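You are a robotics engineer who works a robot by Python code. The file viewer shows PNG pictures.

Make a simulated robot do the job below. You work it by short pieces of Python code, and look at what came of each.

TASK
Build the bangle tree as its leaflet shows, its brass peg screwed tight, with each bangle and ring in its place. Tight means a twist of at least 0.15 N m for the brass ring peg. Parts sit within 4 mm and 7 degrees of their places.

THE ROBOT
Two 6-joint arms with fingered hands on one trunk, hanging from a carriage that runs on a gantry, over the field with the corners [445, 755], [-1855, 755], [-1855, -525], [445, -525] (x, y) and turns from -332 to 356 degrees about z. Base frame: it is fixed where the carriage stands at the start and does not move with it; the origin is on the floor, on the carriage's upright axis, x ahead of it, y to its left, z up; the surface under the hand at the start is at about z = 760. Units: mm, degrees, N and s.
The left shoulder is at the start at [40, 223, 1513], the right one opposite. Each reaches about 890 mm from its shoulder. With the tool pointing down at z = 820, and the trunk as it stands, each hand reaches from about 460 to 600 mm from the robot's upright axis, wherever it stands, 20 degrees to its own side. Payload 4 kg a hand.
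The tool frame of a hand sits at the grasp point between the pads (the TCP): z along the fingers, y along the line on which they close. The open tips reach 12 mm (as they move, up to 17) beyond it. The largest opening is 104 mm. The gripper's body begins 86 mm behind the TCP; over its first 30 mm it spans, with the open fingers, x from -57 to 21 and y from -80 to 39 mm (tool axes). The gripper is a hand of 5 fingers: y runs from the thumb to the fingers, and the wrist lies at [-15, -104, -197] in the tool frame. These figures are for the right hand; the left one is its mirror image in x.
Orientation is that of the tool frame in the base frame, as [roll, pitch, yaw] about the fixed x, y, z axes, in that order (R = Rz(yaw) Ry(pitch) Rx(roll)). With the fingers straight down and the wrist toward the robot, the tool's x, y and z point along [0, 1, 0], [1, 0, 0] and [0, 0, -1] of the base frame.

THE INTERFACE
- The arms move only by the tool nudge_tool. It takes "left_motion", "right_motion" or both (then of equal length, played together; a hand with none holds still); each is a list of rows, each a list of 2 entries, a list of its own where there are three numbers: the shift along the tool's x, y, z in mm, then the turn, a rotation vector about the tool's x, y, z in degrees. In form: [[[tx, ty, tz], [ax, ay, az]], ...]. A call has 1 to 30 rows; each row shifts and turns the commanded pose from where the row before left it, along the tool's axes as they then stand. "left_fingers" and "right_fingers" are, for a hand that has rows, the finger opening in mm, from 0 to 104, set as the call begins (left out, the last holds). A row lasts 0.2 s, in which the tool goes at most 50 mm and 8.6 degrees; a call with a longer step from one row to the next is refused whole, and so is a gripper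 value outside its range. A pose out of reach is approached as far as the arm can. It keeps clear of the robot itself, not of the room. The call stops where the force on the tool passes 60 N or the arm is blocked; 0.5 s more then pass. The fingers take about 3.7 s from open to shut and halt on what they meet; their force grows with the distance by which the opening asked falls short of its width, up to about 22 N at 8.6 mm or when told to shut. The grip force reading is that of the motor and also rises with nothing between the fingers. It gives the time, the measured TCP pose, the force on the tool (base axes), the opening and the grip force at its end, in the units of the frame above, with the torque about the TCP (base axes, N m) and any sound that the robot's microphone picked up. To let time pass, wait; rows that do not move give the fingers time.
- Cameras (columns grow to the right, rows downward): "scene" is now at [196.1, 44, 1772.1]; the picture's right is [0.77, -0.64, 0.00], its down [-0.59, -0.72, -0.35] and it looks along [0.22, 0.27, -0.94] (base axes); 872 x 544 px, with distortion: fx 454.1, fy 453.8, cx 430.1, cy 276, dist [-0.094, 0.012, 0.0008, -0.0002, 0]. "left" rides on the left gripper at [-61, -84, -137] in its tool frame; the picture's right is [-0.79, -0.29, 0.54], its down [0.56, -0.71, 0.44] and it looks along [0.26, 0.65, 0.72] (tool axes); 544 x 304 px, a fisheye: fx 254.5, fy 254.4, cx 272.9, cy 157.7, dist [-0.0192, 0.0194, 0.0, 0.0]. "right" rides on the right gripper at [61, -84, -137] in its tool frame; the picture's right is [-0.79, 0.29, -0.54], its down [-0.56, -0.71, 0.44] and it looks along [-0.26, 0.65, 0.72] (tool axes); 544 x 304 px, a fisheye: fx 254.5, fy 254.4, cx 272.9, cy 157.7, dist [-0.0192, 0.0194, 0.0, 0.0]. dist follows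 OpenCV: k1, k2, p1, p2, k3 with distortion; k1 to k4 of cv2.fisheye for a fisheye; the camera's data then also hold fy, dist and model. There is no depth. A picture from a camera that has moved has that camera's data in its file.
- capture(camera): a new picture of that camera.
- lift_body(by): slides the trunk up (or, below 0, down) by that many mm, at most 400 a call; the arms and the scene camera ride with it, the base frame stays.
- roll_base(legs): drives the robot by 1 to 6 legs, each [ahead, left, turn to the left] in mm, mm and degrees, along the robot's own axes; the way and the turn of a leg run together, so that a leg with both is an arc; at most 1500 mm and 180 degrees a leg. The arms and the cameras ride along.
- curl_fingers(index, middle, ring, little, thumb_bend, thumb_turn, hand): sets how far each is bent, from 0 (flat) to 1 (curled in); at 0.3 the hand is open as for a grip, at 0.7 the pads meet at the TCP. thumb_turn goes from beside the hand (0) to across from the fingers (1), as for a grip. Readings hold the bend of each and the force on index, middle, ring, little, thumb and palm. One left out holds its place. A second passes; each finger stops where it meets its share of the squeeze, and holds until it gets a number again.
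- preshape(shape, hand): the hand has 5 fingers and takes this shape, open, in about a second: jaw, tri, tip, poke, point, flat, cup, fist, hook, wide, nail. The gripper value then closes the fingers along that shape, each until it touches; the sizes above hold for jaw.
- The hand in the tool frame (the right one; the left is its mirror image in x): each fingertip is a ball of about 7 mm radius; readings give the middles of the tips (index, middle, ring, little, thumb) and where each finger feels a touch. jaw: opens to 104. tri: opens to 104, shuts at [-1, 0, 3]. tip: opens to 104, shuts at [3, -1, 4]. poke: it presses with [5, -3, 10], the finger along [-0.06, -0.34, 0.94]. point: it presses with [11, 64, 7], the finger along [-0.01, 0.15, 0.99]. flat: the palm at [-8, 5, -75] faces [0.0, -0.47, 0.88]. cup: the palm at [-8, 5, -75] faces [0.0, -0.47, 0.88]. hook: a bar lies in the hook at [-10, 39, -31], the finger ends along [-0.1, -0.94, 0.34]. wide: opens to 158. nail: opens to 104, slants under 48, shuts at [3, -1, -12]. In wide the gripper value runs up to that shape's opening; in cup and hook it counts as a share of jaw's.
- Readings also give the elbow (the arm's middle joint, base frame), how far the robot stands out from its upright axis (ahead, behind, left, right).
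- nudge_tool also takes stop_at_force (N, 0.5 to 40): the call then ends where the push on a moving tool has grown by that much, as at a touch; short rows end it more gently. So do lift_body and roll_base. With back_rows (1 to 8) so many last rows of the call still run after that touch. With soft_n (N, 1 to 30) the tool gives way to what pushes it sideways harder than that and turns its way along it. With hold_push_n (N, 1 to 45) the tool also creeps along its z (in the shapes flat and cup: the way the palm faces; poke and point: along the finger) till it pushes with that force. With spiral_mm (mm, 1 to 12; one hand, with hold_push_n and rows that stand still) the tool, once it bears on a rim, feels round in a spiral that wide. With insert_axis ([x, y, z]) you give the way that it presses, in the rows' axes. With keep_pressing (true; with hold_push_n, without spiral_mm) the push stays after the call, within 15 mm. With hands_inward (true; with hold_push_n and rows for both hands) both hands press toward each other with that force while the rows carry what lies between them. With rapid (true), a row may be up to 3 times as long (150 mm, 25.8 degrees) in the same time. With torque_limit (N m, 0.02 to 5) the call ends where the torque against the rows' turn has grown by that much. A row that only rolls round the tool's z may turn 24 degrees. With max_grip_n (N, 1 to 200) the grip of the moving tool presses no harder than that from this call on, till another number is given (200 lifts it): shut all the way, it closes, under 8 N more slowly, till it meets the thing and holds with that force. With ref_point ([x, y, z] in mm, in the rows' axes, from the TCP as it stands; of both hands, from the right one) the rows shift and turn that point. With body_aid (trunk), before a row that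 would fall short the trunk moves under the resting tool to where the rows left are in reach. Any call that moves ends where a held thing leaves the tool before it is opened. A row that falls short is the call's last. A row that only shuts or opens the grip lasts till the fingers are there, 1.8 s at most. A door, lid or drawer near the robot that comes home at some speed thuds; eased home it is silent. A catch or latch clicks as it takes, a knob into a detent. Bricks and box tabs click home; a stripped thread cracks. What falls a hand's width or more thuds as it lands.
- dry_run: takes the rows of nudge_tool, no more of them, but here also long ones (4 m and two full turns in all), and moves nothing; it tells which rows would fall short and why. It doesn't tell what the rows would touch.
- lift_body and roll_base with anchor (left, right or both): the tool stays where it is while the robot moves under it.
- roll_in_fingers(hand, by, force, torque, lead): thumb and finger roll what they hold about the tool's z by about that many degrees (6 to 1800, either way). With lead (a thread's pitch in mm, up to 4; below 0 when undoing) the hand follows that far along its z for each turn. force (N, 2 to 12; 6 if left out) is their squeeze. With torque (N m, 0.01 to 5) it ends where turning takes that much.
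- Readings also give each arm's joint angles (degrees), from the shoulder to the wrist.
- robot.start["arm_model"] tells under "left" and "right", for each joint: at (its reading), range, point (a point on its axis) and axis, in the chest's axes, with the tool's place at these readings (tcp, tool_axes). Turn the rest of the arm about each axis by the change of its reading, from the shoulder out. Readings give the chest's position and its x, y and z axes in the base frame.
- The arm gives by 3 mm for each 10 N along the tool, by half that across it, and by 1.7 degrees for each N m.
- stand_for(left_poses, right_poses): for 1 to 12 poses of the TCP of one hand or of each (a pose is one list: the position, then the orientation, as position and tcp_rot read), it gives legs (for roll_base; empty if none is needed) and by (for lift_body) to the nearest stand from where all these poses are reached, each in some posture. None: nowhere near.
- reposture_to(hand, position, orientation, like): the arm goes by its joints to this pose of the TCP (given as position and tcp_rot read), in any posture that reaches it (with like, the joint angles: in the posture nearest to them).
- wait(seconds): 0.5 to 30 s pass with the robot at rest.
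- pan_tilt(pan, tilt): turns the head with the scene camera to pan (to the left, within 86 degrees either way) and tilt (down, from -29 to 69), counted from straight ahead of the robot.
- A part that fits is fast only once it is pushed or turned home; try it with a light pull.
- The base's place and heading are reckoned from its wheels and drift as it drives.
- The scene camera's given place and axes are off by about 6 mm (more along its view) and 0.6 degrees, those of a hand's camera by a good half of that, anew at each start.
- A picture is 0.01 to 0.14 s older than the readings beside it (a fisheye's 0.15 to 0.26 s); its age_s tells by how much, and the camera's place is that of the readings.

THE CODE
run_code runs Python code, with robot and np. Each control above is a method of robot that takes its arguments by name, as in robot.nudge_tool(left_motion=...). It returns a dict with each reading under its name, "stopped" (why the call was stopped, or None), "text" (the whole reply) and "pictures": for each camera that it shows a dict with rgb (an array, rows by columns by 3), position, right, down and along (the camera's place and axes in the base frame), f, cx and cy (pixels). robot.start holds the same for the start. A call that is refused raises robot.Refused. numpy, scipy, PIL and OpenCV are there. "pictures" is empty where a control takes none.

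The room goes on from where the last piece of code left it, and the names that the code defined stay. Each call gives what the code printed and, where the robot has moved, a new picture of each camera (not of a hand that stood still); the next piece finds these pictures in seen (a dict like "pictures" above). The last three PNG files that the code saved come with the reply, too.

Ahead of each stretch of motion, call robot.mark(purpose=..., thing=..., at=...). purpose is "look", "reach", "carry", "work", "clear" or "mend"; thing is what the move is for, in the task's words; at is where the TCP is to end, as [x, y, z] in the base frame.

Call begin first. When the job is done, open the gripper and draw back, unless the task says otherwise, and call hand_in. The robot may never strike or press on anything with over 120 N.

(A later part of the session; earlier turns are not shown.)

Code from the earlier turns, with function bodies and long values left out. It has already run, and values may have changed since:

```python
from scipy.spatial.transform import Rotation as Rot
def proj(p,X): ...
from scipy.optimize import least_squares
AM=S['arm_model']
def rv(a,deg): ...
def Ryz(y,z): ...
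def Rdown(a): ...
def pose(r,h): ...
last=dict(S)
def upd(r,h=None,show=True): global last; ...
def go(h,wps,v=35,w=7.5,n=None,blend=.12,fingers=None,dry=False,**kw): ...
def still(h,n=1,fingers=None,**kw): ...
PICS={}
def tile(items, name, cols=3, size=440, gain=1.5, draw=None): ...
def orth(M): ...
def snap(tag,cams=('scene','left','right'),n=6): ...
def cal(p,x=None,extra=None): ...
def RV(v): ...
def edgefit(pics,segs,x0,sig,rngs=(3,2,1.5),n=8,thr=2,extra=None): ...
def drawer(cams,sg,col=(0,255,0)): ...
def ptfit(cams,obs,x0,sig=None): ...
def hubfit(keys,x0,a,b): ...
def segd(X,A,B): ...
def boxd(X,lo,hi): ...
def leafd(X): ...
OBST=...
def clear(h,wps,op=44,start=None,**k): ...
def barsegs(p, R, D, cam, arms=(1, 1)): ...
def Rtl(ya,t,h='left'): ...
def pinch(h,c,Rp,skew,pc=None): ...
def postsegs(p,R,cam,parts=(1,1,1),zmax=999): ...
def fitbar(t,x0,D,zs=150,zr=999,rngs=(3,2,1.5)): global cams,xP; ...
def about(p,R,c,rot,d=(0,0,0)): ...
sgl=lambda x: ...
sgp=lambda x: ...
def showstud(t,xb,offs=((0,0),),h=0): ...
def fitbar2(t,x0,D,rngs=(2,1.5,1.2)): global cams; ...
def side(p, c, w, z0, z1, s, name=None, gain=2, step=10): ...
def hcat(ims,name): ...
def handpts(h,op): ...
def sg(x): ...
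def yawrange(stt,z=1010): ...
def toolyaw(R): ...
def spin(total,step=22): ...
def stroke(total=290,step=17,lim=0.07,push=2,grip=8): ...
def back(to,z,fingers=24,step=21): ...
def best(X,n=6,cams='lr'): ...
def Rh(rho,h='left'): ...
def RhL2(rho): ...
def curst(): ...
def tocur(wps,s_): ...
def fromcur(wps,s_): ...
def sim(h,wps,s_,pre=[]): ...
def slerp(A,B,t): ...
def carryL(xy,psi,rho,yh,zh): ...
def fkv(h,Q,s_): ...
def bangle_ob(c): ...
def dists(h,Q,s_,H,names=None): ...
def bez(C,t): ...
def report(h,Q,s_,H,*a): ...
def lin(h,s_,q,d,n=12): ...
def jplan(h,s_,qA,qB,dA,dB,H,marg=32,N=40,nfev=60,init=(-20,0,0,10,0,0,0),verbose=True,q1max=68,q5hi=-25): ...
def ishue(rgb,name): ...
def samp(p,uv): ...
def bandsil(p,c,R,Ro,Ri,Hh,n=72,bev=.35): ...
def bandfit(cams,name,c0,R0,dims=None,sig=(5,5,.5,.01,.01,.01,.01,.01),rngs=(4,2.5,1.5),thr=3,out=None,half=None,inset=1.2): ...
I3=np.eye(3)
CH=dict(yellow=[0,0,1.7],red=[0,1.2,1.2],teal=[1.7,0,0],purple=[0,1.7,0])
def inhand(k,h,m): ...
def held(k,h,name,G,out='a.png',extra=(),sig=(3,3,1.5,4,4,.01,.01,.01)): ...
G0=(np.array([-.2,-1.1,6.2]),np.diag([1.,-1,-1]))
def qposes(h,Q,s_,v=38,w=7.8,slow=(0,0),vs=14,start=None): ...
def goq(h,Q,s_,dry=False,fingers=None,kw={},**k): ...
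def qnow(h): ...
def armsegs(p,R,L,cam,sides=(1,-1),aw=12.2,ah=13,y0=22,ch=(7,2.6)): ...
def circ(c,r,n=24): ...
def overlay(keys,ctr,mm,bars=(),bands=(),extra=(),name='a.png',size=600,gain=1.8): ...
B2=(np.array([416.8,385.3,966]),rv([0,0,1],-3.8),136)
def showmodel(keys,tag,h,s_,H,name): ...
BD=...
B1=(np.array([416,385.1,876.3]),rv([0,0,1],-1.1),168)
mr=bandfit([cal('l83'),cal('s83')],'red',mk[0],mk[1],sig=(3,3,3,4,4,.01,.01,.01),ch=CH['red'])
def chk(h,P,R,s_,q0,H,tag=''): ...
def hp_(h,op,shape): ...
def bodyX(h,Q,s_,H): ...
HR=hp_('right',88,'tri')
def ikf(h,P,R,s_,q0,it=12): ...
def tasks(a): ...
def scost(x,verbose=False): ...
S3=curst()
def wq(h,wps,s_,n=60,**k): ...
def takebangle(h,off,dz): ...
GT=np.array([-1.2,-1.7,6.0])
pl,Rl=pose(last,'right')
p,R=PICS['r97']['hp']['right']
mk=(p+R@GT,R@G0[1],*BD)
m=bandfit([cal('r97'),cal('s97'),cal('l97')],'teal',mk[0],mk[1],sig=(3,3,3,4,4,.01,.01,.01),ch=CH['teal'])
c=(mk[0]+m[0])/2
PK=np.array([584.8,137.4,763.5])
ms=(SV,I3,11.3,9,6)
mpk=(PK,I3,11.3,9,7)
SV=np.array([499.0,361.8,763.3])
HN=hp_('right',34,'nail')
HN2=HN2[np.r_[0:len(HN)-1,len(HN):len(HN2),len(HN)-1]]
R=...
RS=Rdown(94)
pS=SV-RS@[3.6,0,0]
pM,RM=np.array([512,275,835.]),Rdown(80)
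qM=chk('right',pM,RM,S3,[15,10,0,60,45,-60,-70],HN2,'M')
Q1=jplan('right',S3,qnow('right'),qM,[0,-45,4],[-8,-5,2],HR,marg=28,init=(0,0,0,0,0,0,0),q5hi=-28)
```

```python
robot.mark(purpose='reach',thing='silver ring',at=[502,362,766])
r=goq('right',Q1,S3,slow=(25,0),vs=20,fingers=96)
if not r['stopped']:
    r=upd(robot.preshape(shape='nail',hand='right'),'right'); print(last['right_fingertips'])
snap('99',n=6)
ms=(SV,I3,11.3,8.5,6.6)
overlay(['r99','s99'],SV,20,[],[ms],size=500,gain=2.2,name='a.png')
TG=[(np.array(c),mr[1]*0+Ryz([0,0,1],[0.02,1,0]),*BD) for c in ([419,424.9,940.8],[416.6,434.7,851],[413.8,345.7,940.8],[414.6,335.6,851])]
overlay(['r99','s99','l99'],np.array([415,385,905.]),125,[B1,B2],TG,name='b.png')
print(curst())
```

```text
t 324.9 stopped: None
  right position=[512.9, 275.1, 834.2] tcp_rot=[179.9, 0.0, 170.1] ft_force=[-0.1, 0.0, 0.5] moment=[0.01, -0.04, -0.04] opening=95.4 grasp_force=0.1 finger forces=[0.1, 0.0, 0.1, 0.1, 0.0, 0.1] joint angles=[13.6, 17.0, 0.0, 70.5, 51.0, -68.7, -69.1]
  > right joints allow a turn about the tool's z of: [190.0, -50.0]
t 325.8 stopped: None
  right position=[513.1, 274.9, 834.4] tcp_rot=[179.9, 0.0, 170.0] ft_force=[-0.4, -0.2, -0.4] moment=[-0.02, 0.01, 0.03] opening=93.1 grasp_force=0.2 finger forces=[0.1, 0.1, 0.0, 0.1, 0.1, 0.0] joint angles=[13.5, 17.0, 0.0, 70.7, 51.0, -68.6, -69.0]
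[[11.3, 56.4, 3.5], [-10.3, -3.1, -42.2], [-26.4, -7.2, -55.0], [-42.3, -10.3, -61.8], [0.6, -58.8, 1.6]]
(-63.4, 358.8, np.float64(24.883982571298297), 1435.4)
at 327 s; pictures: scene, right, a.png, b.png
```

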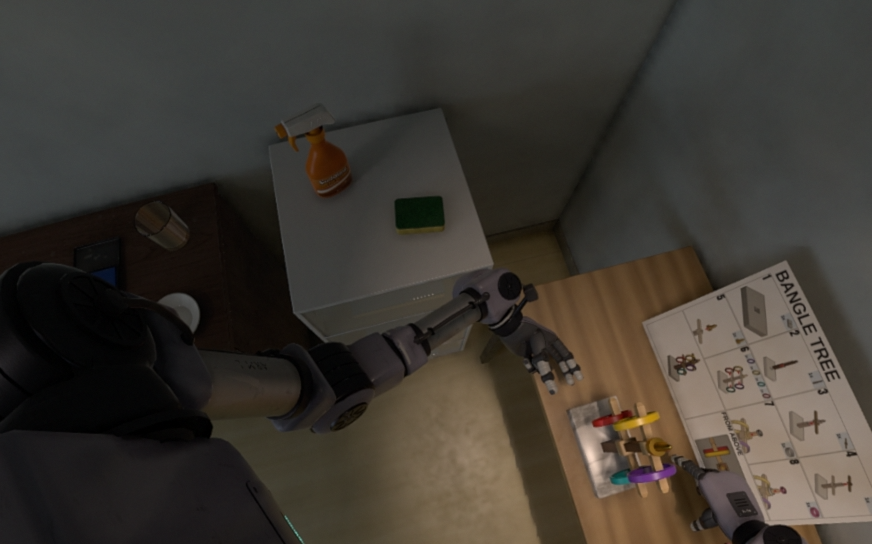

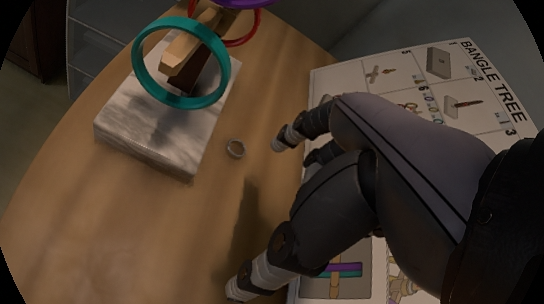

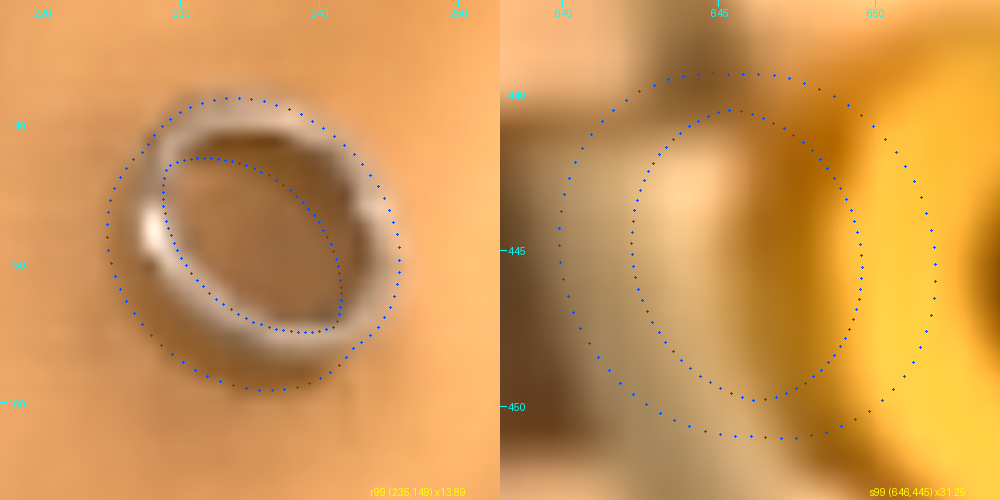

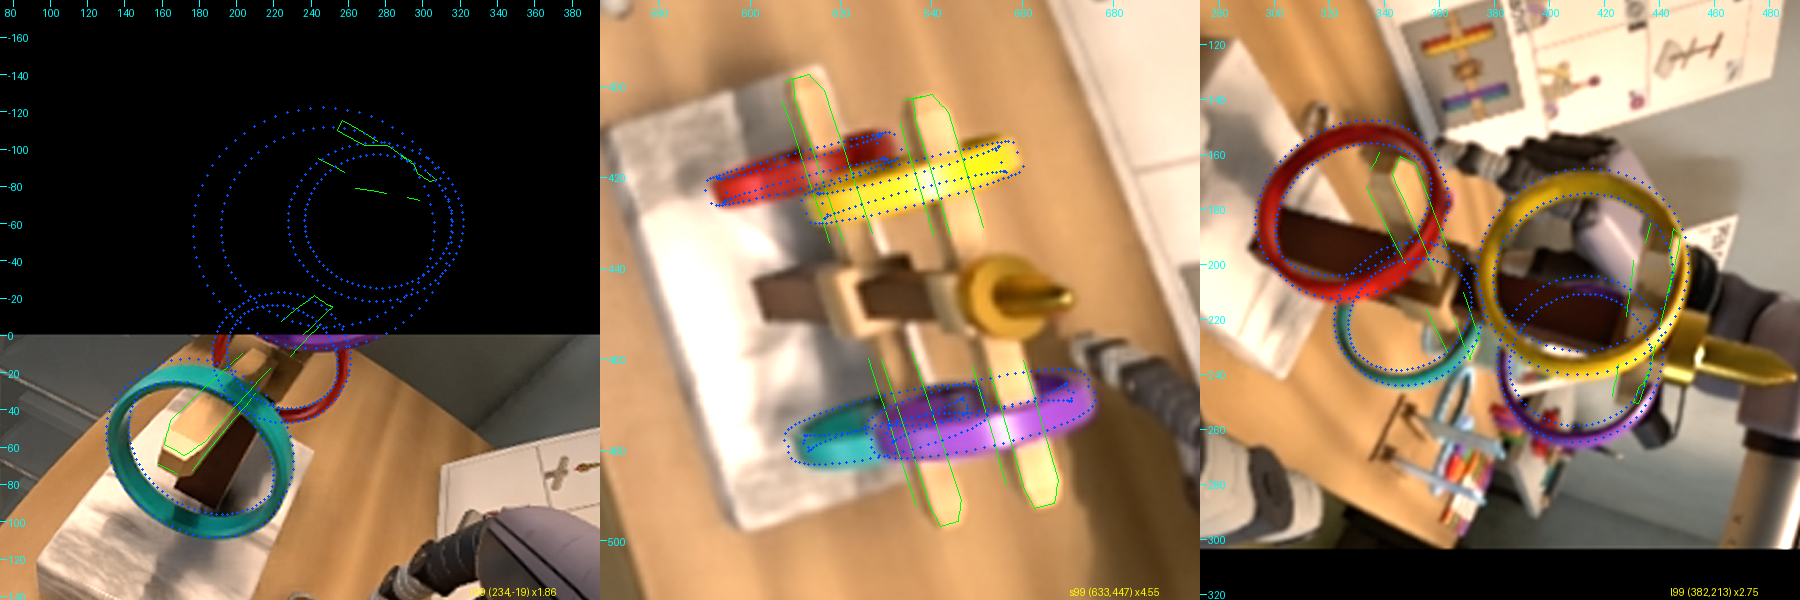

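```python
SV=np.array([498.8,361.5,763.3]); RS=Rdown(95); pS=SV-RS@[3.8,-1,0]; pS[2]=781
wr=[([512,345,812],Rdown(95)),(pS,RS)]
Q=wq('right',wr,S3); report('right',Q[:40],S3,hp_('right',90,'nail')); report('right',Q[40:],S3,hp_('right',50,'nail'))
t=go('right',wr+[(pS-[0,0,17],RS)],dry=True)
t=go('right',wr,dry=True,n=13)
```

```text
len 71.0 qmin [ 13.   9.   0.  53.  46. -72. -85.] qmax [ 25.  17.   0.  71.  51. -69. -69.]
    {'table': (38, 39, 0), 'base': (30, 39, 0), 'bar2': (41, 39, 32), 'red': (40, 39, 2), 'pur': (46, 27, 4)}
    [[513, 275, 834], [513, 281, 832], [513, 288, 830], [513, 295, 828], [513, 303, 826], [513, 310, 823], [512, 317, 821], [512, 324, 819], [512, 331, 816], [511, 337, 813]]
  len 35.0 qmin [ 25.   7.   0.  39.  46. -71. -92.] qmax [ 30.   9.   0.  52.  46. -65. -86.]
    {'post': (49, 20, 4), 'table': (9, 20, 0), 'base': (17, 20, 1), 'bar1': (28, 20, 24), 'bar2': (16, 20, 32), 'hubs': (47, 20, 4), 'red': (31, 20, 2), 'pur': (21, 20, 33), 'teal': (39, 20, 20)}
    [[511, 343, 809], [510, 346, 807], [509, 348, 804], [509, 350, 801], [508, 352, 798], [507, 354, 795], [506, 356, 792], [505, 358, 789], [504, 360, 786], [503, 362, 783], [502, 363, 781]]
5 right hand would fall short: row 5 (row 5: the arm is stretched; short by 4.0 mm and 0.0 degrees; the last pose is in reach with the trunk moved by -100.0 mm; with body_aid the robot looks for a place from which the rows are in reach)
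right fingertips at the last pose, as now bent (base frame): [[486.0, 418.0, 761.0], [513.0, 359.0, 811.0], [529.0, 357.0, 819.0], [545.0, 356.0, 826.0], [508.0, 303.0, 762.0]]
13 every row is in reach
right fingertips at the last pose, as now bent (base frame): [[486.0, 418.0, 777.0], [513.0, 359.0, 827.0], [529.0, 357.0, 835.0], [545.0, 356.0, 842.0], [508.0, 303.0, 779.0]]
at 329 s; pictures: scene
```

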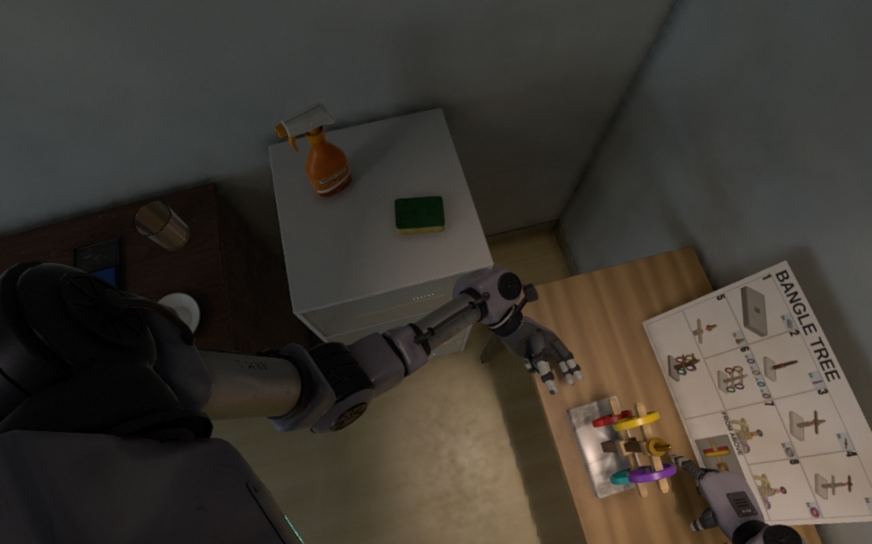

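```python
S4=(S3[0],S3[1],S3[2],1415)
for psi in (50,65,80,95): chk('right',[418,385,1046],Rdown(psi),S4,[11,3,0,116,40,-108,-51],HN,'peg%d'%psi)
chk('right',[*pS[:2],763],RS,S4,[30,7,0,35,49,-61,-101],HN,'silver')
wr=[([509,340,822],Rdown(93)),([*pS[:2],802],RS)]
r=go('right',wr,n=12,fingers=33)
snap('100',n=4)
if not r['stopped']:
    r=upd(robot.lift_body(by=-20,anchor='left'),'right')
print(last['right_fingertips'],curst())
snap('101',n=6)
ms=(SV,I3,11.3,8.5,6.6); inhand('r101','right',ms)
overlay(['r100','r101'],SV,40,[],[ms],size=700,gain=2.2,name='a.png')
showmodel(['s101','l101'],'','right',curst(),HN,'b.png')
```

```text
peg50 [  6. -14.   0. 125.   2. -98. -27.] e 0 m 9 {'post': (40, 17), 'peg': (12, 17)}
   peg65 [   8.   -7.    0.  125.   17. -103.  -33.] e 0 m 12 {'post': (40, 0), 'peg': (13, 17)}
   peg80 [  10.   -1.    0.  122.   30. -107.  -40.] e 0 m 8 {'post': (40, 0), 'peg': (13, 0)}
   peg95 [  14.    3.    0.  118.   40. -112.  -48.] e 0 m 3 {'post': (40, 0), 'peg': (12, 0)}
   silver [ 29.   7.   0.  41.  46. -66. -91.] e 0 m 30 {'base': (16, 1), 'leaf': (44, 14), 'bar1': (18, 24), 'bar2': (14, 32), 'red': (35, 3), 'pur': (17, 32), 'teal': (35, 24)}
t 334.2 stopped: None
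  right position=[501.8, 362.2, 802.0] tcp_rot=[-179.9, 0.0, -174.8] ft_force=[-0.3, -0.1, 0.0] moment=[0.01, 0.01, -0.01] opening=33.1 grasp_force=0.0 finger forces=[0.1, 0.0, 0.0, 0.0, 0.1, 0.0] joint angles=[25.9, 6.7, 0.0, 49.9, 44.4, -69.7, -86.3]
  > right joints allow a turn about the tool's z of: [120.0, -10.0]
t 335.2 stopped: None
  right position=[502.4, 362.2, 782.6] tcp_rot=[-179.9, -0.1, -174.8] ft_force=[-0.6, 0.9, -0.5] moment=[-0.01, 0.0, 0.03] opening=33.1 grasp_force=0.0 finger forces=[0.0, 0.0, 0.0, 0.0, 0.1, 0.0] joint angles=[26.0, 6.7, 0.0, 49.6, 44.4, -69.6, -86.4]
[[8.0, 23.2, -11.7], [-9.6, -4.4, -47.6], [-26.4, -7.2, -55.0], [-42.3, -10.3, -61.8], [0.2, -24.4, -12.5]] (-64.1, 358.1, np.float64(24.878784918575608), 1415.7)
  in hand [ 3.1 -0.9 19. ] axis [  0.1  -0.1 -57.3]
at 335 s; pictures: scene, right, a.png, b.png
```

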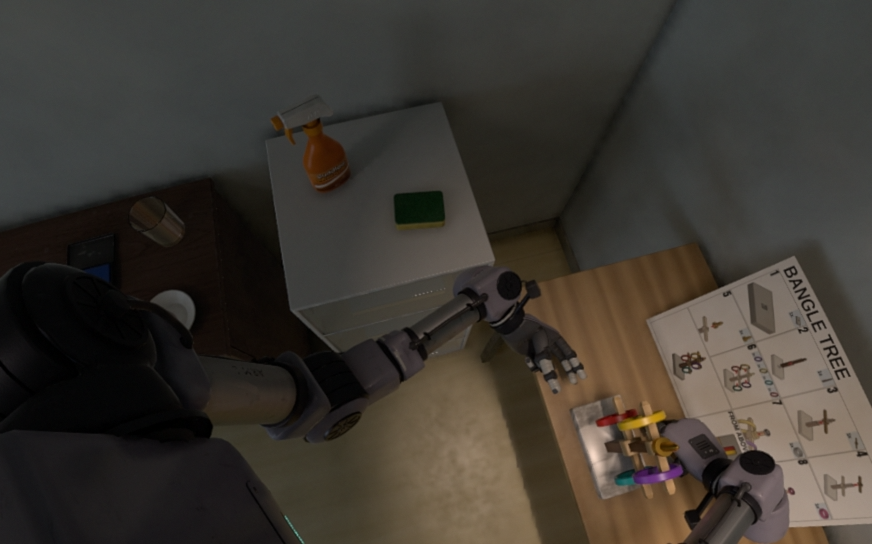

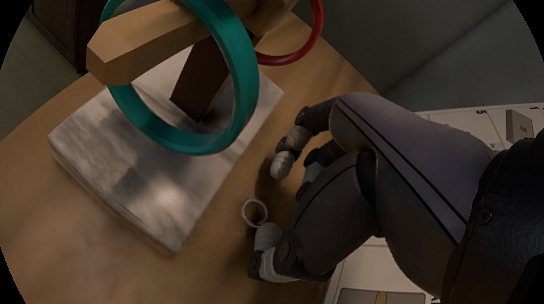

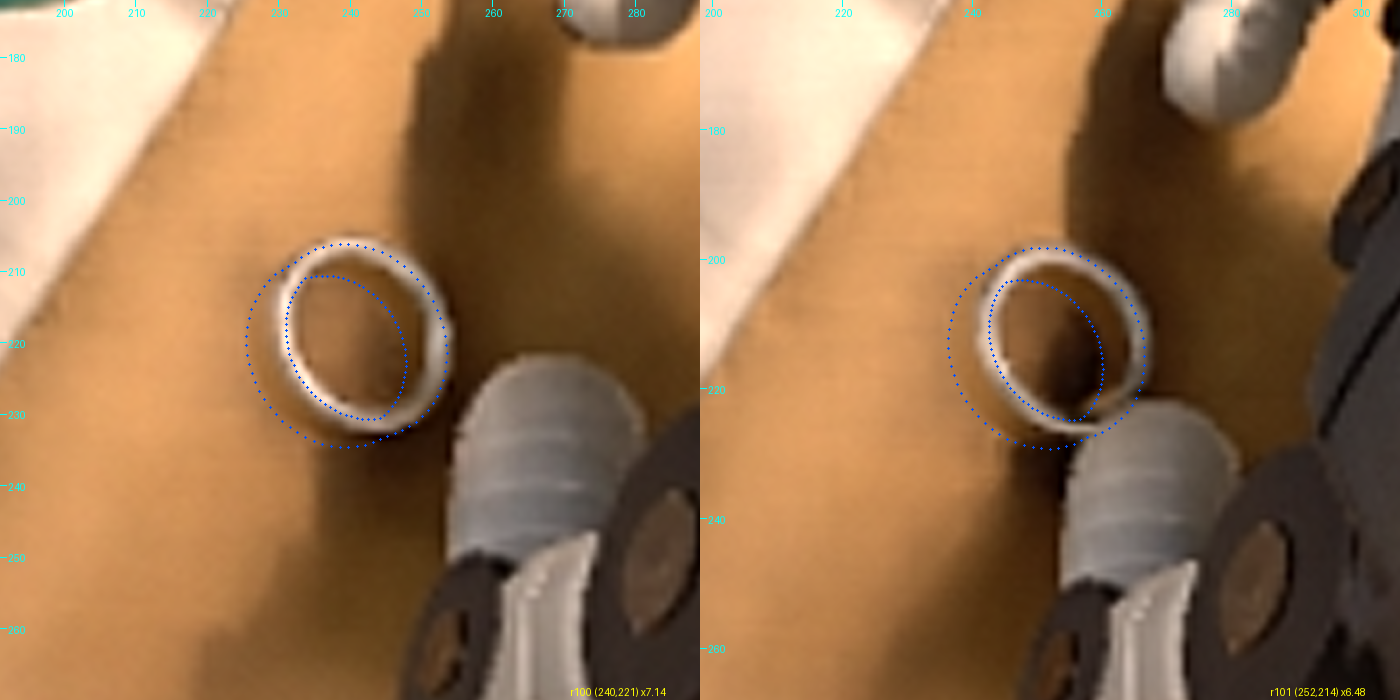

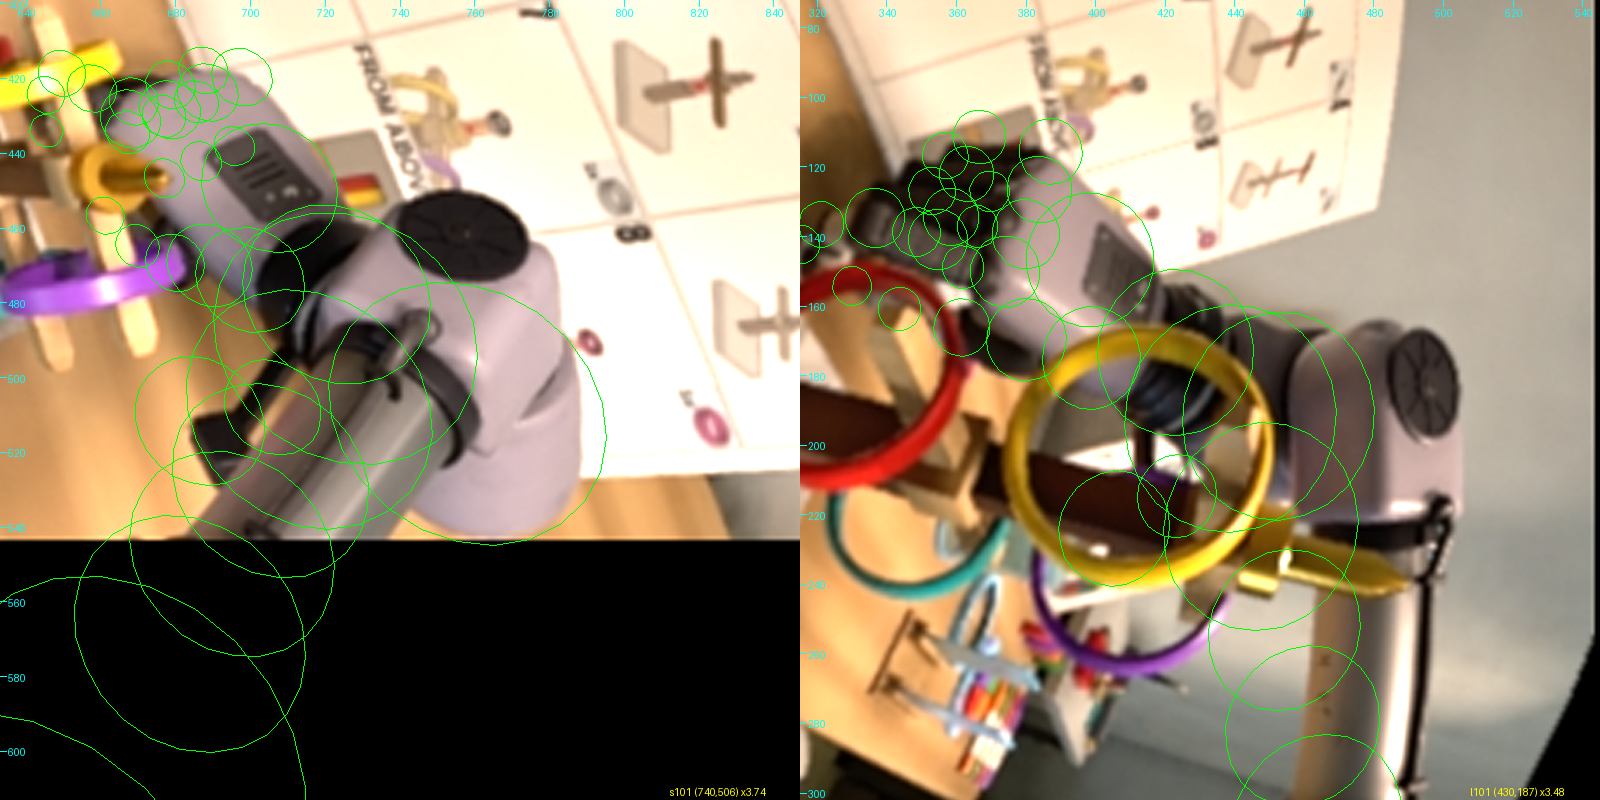

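```python
def fkv(h,Q,s_):
    m=AM[h]; Q=np.atleast_2d(Q); n=len(Q); R=np.tile(np.eye(3),(n,1,1)); t=np.zeros((n,3)); pts=[]
    for i in range(7):
        p=np.array(m['P'][i]); pts.append(R@p+t)
        if i==2: continue
        a=np.array(m['A'][i],float); a/=np.linalg.norm(a)
        if i==4: ex=R@(p+100*a)+t
        Ri=Rot.from_rotvec(np.radians(Q[:,i]-m['at'][i])[:,None]*a).as_matrix(); t=np.einsum('nij,nj->ni',R,p-Ri@p)+t; R=R@Ri
    Rc=rv([0,0,1],s_[2]+1e-9); c=np.array([s_[0],s_[1],s_[3]])
    return (R@np.array(m['tcp'])+t)@Rc.T+c, Rc@R@orth(np.array(m['tool_axes']).T), np.stack(pts+[ex],1)@Rc.T+c
def bodyX(h,Q,s_,H):
    p,R,pts=fkv(h,Q,s_); X=np.einsum('nij,kj->nki',R,H[:,:3])+p[:,None]
    a=(pts[:,7]-pts[:,4])/100; w=pts[:,4]+a*((pts[:,5]-pts[:,4])*a).sum(1)[:,None]; e=pts[:,4]+a*((pts[:,3]-pts[:,4])*a).sum(1)[:,None]
    F=np.stack([pts[:,3]]+[e*(1-t)+w*t for t in (.25,.45,.58,.71,.85,1)],1)
    return np.concatenate([X,F],1),np.r_[H[:,3],[65,55,36,33,33,43,48]],p,R
S4=curst()
showmodel(['s101','l101'],'','right',S4,HN,'b.png')
chk('right',[*pS[:2],755],RS,S4,[30,7,0,35,49,-61,-101],HN,'silver')
pl,Rl=pose(last,'right'); t=go('right',[(pl-[0,0,29],None)],dry=True)
def rimfit(keys,c0,R0,rr=9.9,sig=(3,3,.01,.01,.01),ch=(-.6,0,1.6),name='a.png',mm=22,hh=6.6):
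    # ridge of the bright top rim; c0 is the centre of the top face
    cams=[cal(k) for k in keys]; x=np.zeros(5); th=np.arange(48)*2*np.pi/48; c0=np.array(c0,float)
    def pts(x,r): R=R0@RV([x[3],x[4],1e-9]); return c0+R0@x[:3]+np.c_[np.cos(th),np.sin(th),0*th]@R.T*r
    for rng in (3,2,1.3):
        M=[]
        for p in cams:
            uv=proj(p,pts(x,rr)); t=np.roll(uv,-1,0)-np.roll(uv,1,0); t/=np.linalg.norm(t,axis=1)[:,None]; nn=np.c_[t[:,1],-t[:,0]]
            s=np.arange(-rng,rng+.01,.1); P=uv[:,None]+nn[:,None]*s[None,:,None]; v=lambda o:samp(p,P+nn[:,None]*o)@np.array(ch)
            g=v(0)-(v(2.2)+v(-2.2))/2; mn=v(0)-np.maximum(v(2.2),v(-2.2)); j=g.argmax(1); i=np.arange(48)
            M.append(((j>0)&(j<len(s)-1)&(mn[i,j]>5),P[i,j],nn))
        def f(x):
            r=np.concatenate([(((proj(p,pts(x,rr))-P)*nn).sum(1)/.3)[g] for p,(g,P,nn) in zip(cams,M)]); return np.r_[np.sign(r)*np.sqrt(2.25*np.log1p(r*r/2.25)),x/np.array(sig)]
        s=least_squares(f,x); x=s.x
    R=R0@RV([x[3],x[4],1e-9]); c=c0+R0@x[:3]
    print('rim',c,'axis',R[:,2]*57.3,'n',[int(m[0].sum()) for m in M],'res',round(np.median(np.abs(s.fun[:-5]))*.3,2))
    P=pts(x,rr)
    if name: overlay(keys,c,mm,[],[(c-R[:,2]*hh/2,R,11.3,8.5,hh)],[(P[i],P[i+1]) for i in range(0,47,2)],name=name,gain=2.2)
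    return c,R
m=rimfit(['r100'],SV+[0,0,3.3],I3); m=rimfit(['r99'],SV+[0,0,3.3],I3); m=rimfit(['r101'],SV+[0,0,3.3],I3); inhand('r101','right',m)
m=rimfit(['r101','r100','r99','r89','l49','r86'],SV+[0,0,3.3],I3,sig=(3,3,3,.01,.01))
```

```text
silver [ 32.   6.   0.  34.  47. -63. -94.] e 0 m 29 {'base': (15, 2), 'leaf': (40, 14), 'bar1': (15, 24), 'bar2': (37, 32), 'red': (37, 3), 'pur': (33, 32), 'teal': (33, 24)}
2 every row is in reach
right fingertips at the last pose, as now bent (base frame): [[492.0, 385.0, 765.0], [512.0, 359.0, 800.0], [528.0, 358.0, 808.0], [545.0, 356.0, 815.0], [504.0, 338.0, 766.0]]
rim [498.7 362.5 766.6] axis [ 0.   0.  57.3] n [48] res 0.27
rim [499.  361.9 766.6] axis [-0.   0.  57.3] n [48] res 0.19
rim [499.3 362.  766.6] axis [ 0.   0.  57.3] n [41] res 0.25
  in hand [ 2.6 -0.4 15.7] axis [  0.1  -0.1 -57.3]
rim [499.1 362.2 766.6] axis [ 0.   0.  57.3] n [42, 48, 48, 48, 48, 48] res 0.27
at 335 s; pictures: scene, b.png, a.png
```

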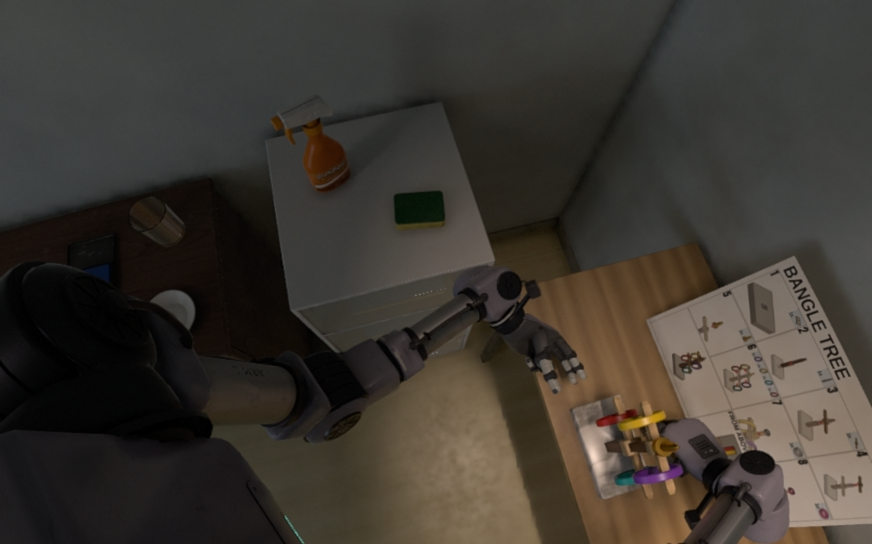

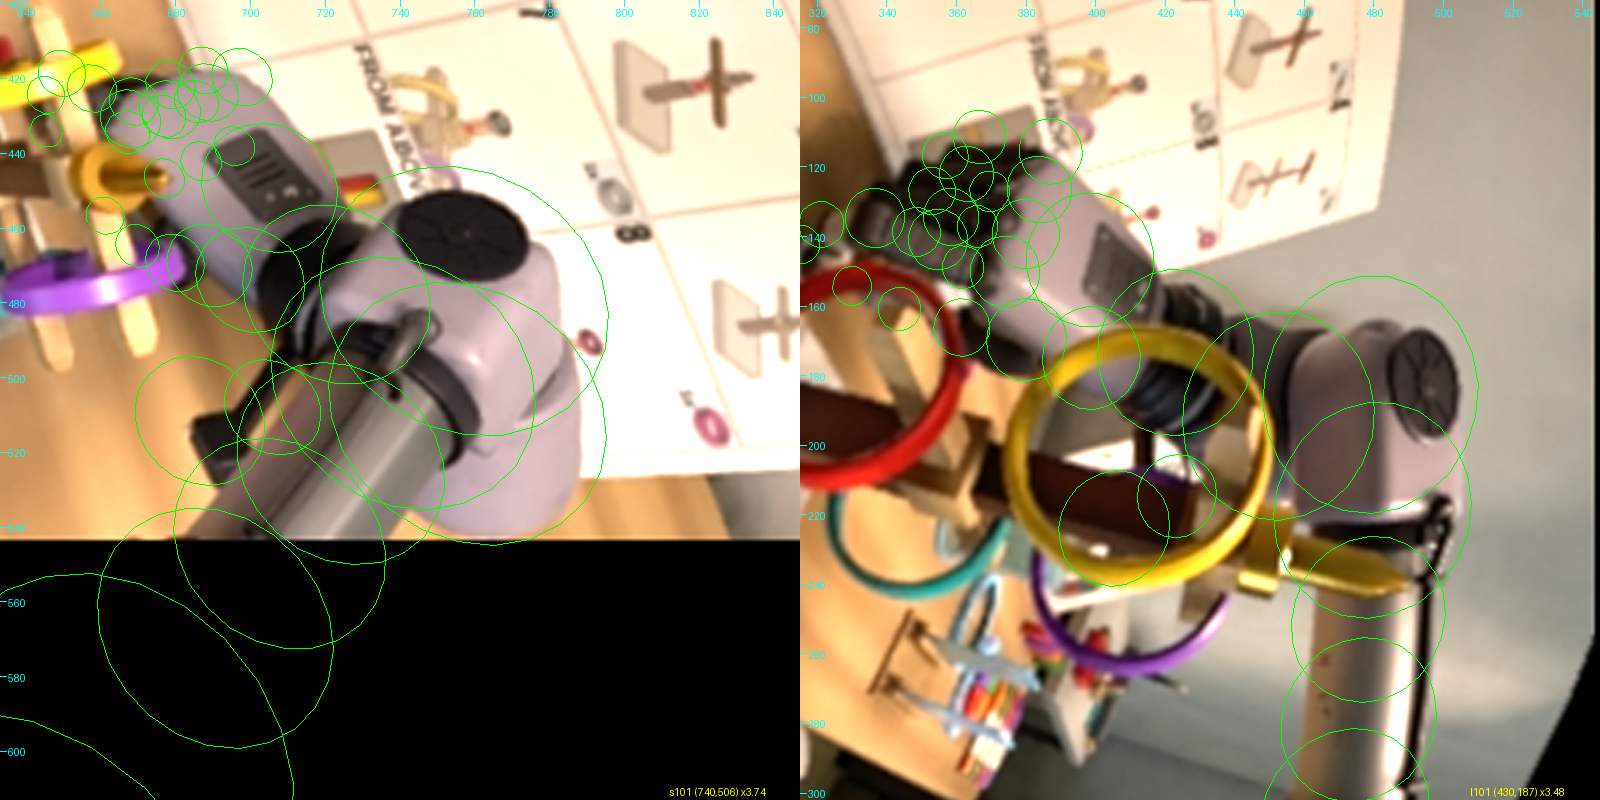

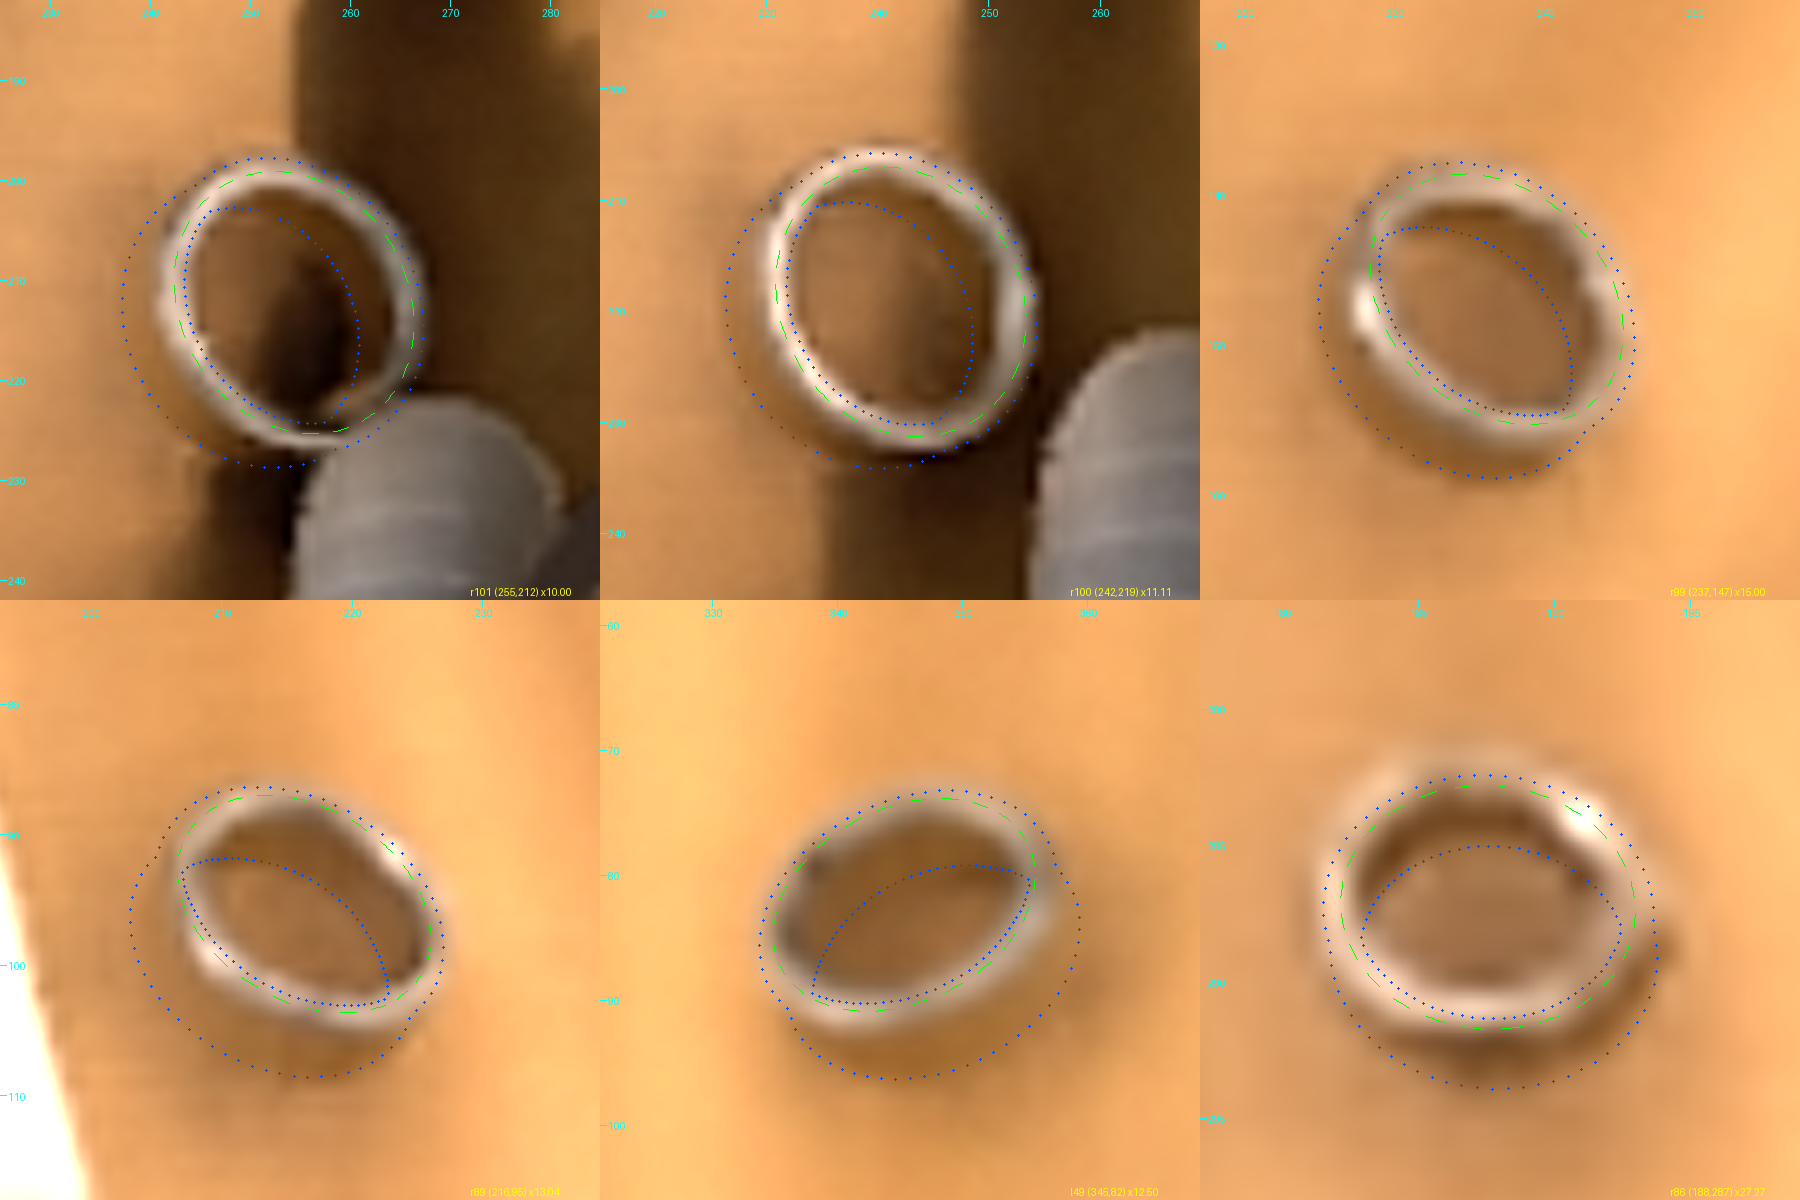

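```python
pl,Rl=pose(last,'right')
rows=[[[-.12,0,4.4],[0,0,0]]]*5+[[[0,0,1.5],[0,0,0]]]*6
r=upd(robot.nudge_tool(right_motion=rows,stop_at_force=2),'right'); print(last['right_fingertips'],last['right_touch'])
snap('102',n=6)
m=rimfit(['r102'],[499.1,362.2,766.6],I3,mm=35); inhand('r102','right',m)
```

```text
t 337.9 stopped: stopped in row 11 (right hand): the force on the tool changed by as much as was asked; the commanded pose now lies on the row's line, as far along as the tool got
  right position=[502.5, 363.7, 755.3] tcp_rot=[-179.9, -0.1, -174.8] ft_force=[0.3, -0.4, 0.8] moment=[-0.02, -0.01, 0.01] opening=33.2 grasp_force=0.0 finger forces=[0.0, 0.1, 0.0, 0.0, 0.9, 0.1] joint angles=[32.8, 6.4, 0.0, 32.5, 47.0, -62.6, -94.7]
  > right_touch: [-, -, -, -, [4.9, -20.0, -5.3]]
  > right joints allow a turn about the tool's z of: [150.0, 0.0]
  > stopped in row 11 (right hand): the force on the tool changed by as much as was asked; the commanded pose now lies on the row's line, as far along as the tool got
[[8.0, 23.2, -11.7], [-9.6, -4.4, -47.6], [-26.4, -7.2, -55.0], [-42.3, -10.3, -61.8], [0.8, -25.3, -13.4]] [None, None, None, None, [4.9, -20.0, -5.3]]
rim [498.4 361.8 766.6] axis [ 0.   0.  57.3] n [47] res 0.28
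  in hand [  4.2  -1.5 -11.7] axis [  0.1  -0.1 -57.3]
at 338 s; pictures: scene, right, a.png
```

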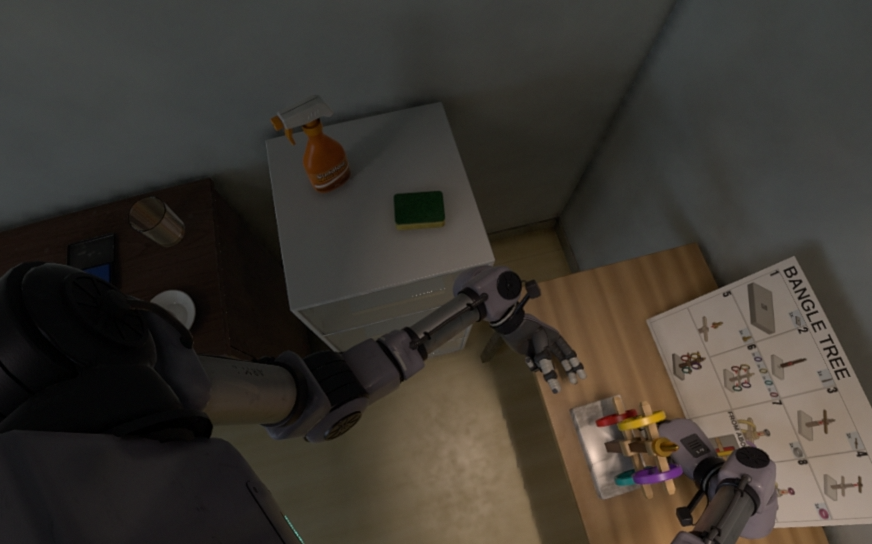

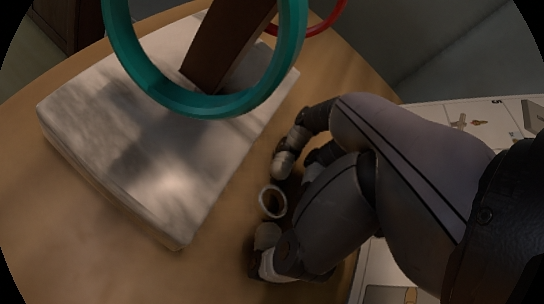

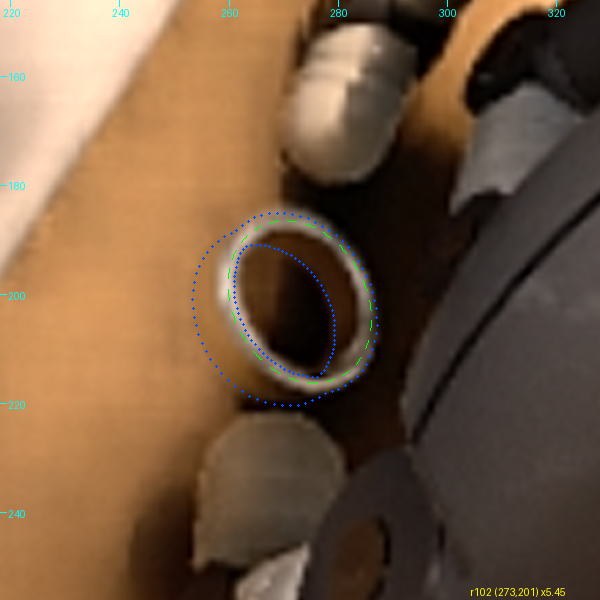

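```python
r=still('right',2,fingers=0,max_grip_n=5,hold_push_n=3); print(last['right_fingertips'],last['right_touch'])
snap('103',('right',),n=6)
if 13<last['right_opening']<28:
    robot.mark(purpose='carry',thing='silver ring',at=[420,385,984])
    pl,Rl=pose(last,'right'); r=go('right',[(pl+[1,0,26],None)],v=8); print(last['right_fingertips'],last['right_touch'])
snap('104',n=6)
tile([('r102',273,201,45),('r103',273,201,45),('r104',273,201,45)],'b.png',3,600,2.5)
```

```text
t 339.6 stopped: None
  right position=[503.6, 362.5, 754.0] tcp_rot=[-179.9, -0.1, -174.8] ft_force=[0.0, 0.0, 2.1] moment=[-0.02, 0.02, -0.01] opening=18.1 grasp_force=4.8 finger forces=[5.1, 0.0, 0.0, 0.0, 6.1, 0.0] joint angles=[32.9, 6.5, 0.0, 32.1, 47.2, -62.4, -95.0]
  > left_mean force: [-0.14, -0.06, -0.18]
  > right_mean force: [0.01, 0.15, 2.79]
  > right_touch: [[7.4, 9.0, -10.6], -, -, -, [2.5, -13.6, -11.3]]
  > right joints allow a turn about the tool's z of: [150.0, 0.0]
[[7.2, 12.7, -12.3], [-9.5, -3.8, -52.7], [-26.5, -6.8, -61.3], [-41.3, -9.7, -66.3], [-0.3, -18.9, -13.7]] [[7.4, 9.0, -10.6], None, None, None, [2.5, -13.6, -11.3]]
t 340.9 stopped: None
  right position=[501.9, 362.2, 780.1] tcp_rot=[-179.9, 0.0, -174.8] ft_force=[0.2, 0.0, -0.4] moment=[-0.01, 0.0, 0.0] opening=17.4 grasp_force=3.0 finger forces=[3.0, 0.0, 0.1, 0.1, 3.0, 0.0] joint angles=[26.7, 6.7, 0.0, 48.0, 44.5, -69.0, -87.1]
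  > right_touch: [[8.1, 7.4, -11.7], -, -, -, [3.3, -13.6, -13.3]]
  > right joints allow a turn about the tool's z of: [120.0, -10.0]
[[7.2, 12.7, -12.3], [-10.6, -3.0, -53.8], [-28.0, -6.3, -60.8], [-42.5, -9.0, -66.9], [0.8, -18.6, -12.6]] [[8.1, 7.4, -11.7], None, None, None, [3.3, -13.6, -13.3]]
at 341 s; pictures: scene, right, b.png
```

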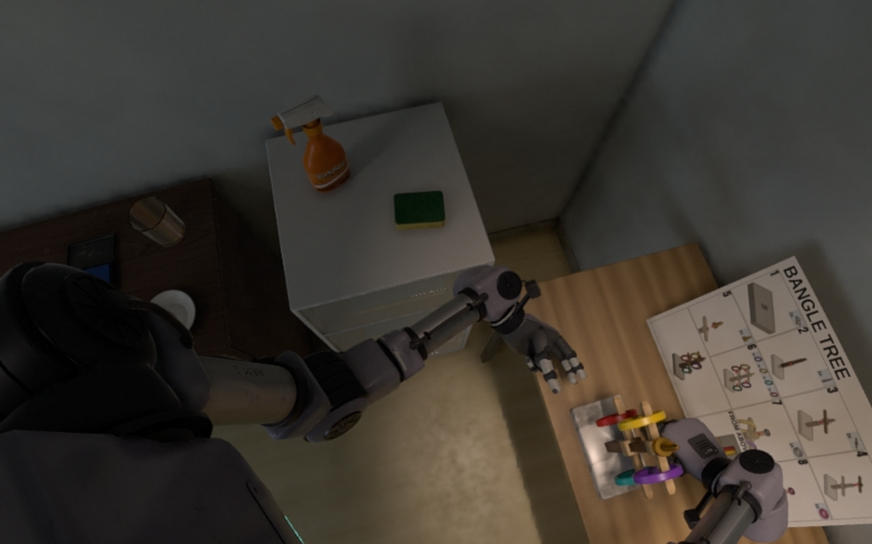

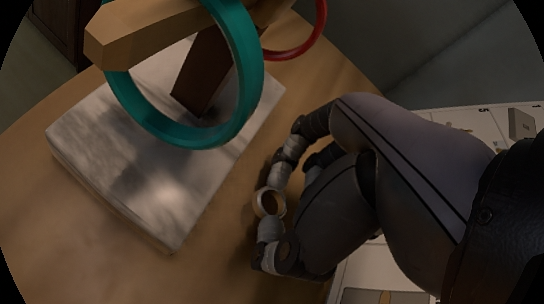

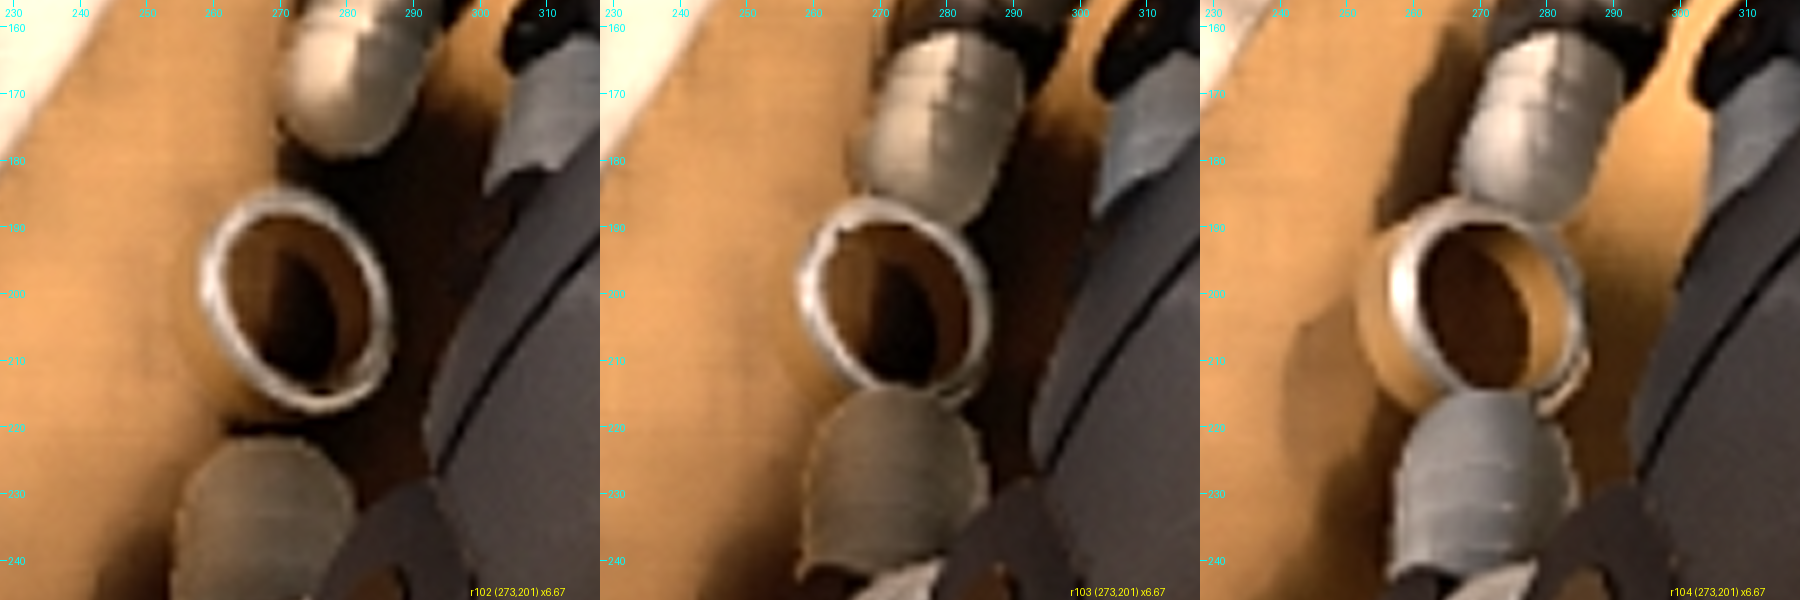

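```python
snap('105',('right',),n=6)
for k in ('r103','r104','r105'):
    p,R=PICS[k]['hp']['right']; m=rimfit([k],p+R@[5,-2.8,-12.3],R@G0[1],rr=10.1,sig=(3,3,.6,10,10),mm=25); G=inhand(k,'right',m)
tile([('r104',273,201,30),('r105',273,201,30)]+[(k,*proj(cal(k),[416.8,385.3,1015])[0],hf) for k,hf in (('l104',30),('s104',20),('r98',50),('r92',45))],'b.png',3,600,2)
```

```text
rim [499.1 359.9 766.1] axis [-2.5  6.  56.9] n [34] res 0.18
  in hand [  4.1  -2.2 -12.2] axis [  2.    6.1 -56.9]
rim [498.2 359.5 791.9] axis [-6.   3.8 56.9] n [32] res 0.16
  in hand [  4.5  -2.7 -12.1] axis [  5.6   4.1 -56.9]
rim [498.2 359.4 791.9] axis [-5.7  3.6 56.9] n [32] res 0.19
  in hand [  4.4  -2.7 -12.1] axis [  5.4   3.9 -56.9]
at 341 s; pictures: a.png, b.png
```

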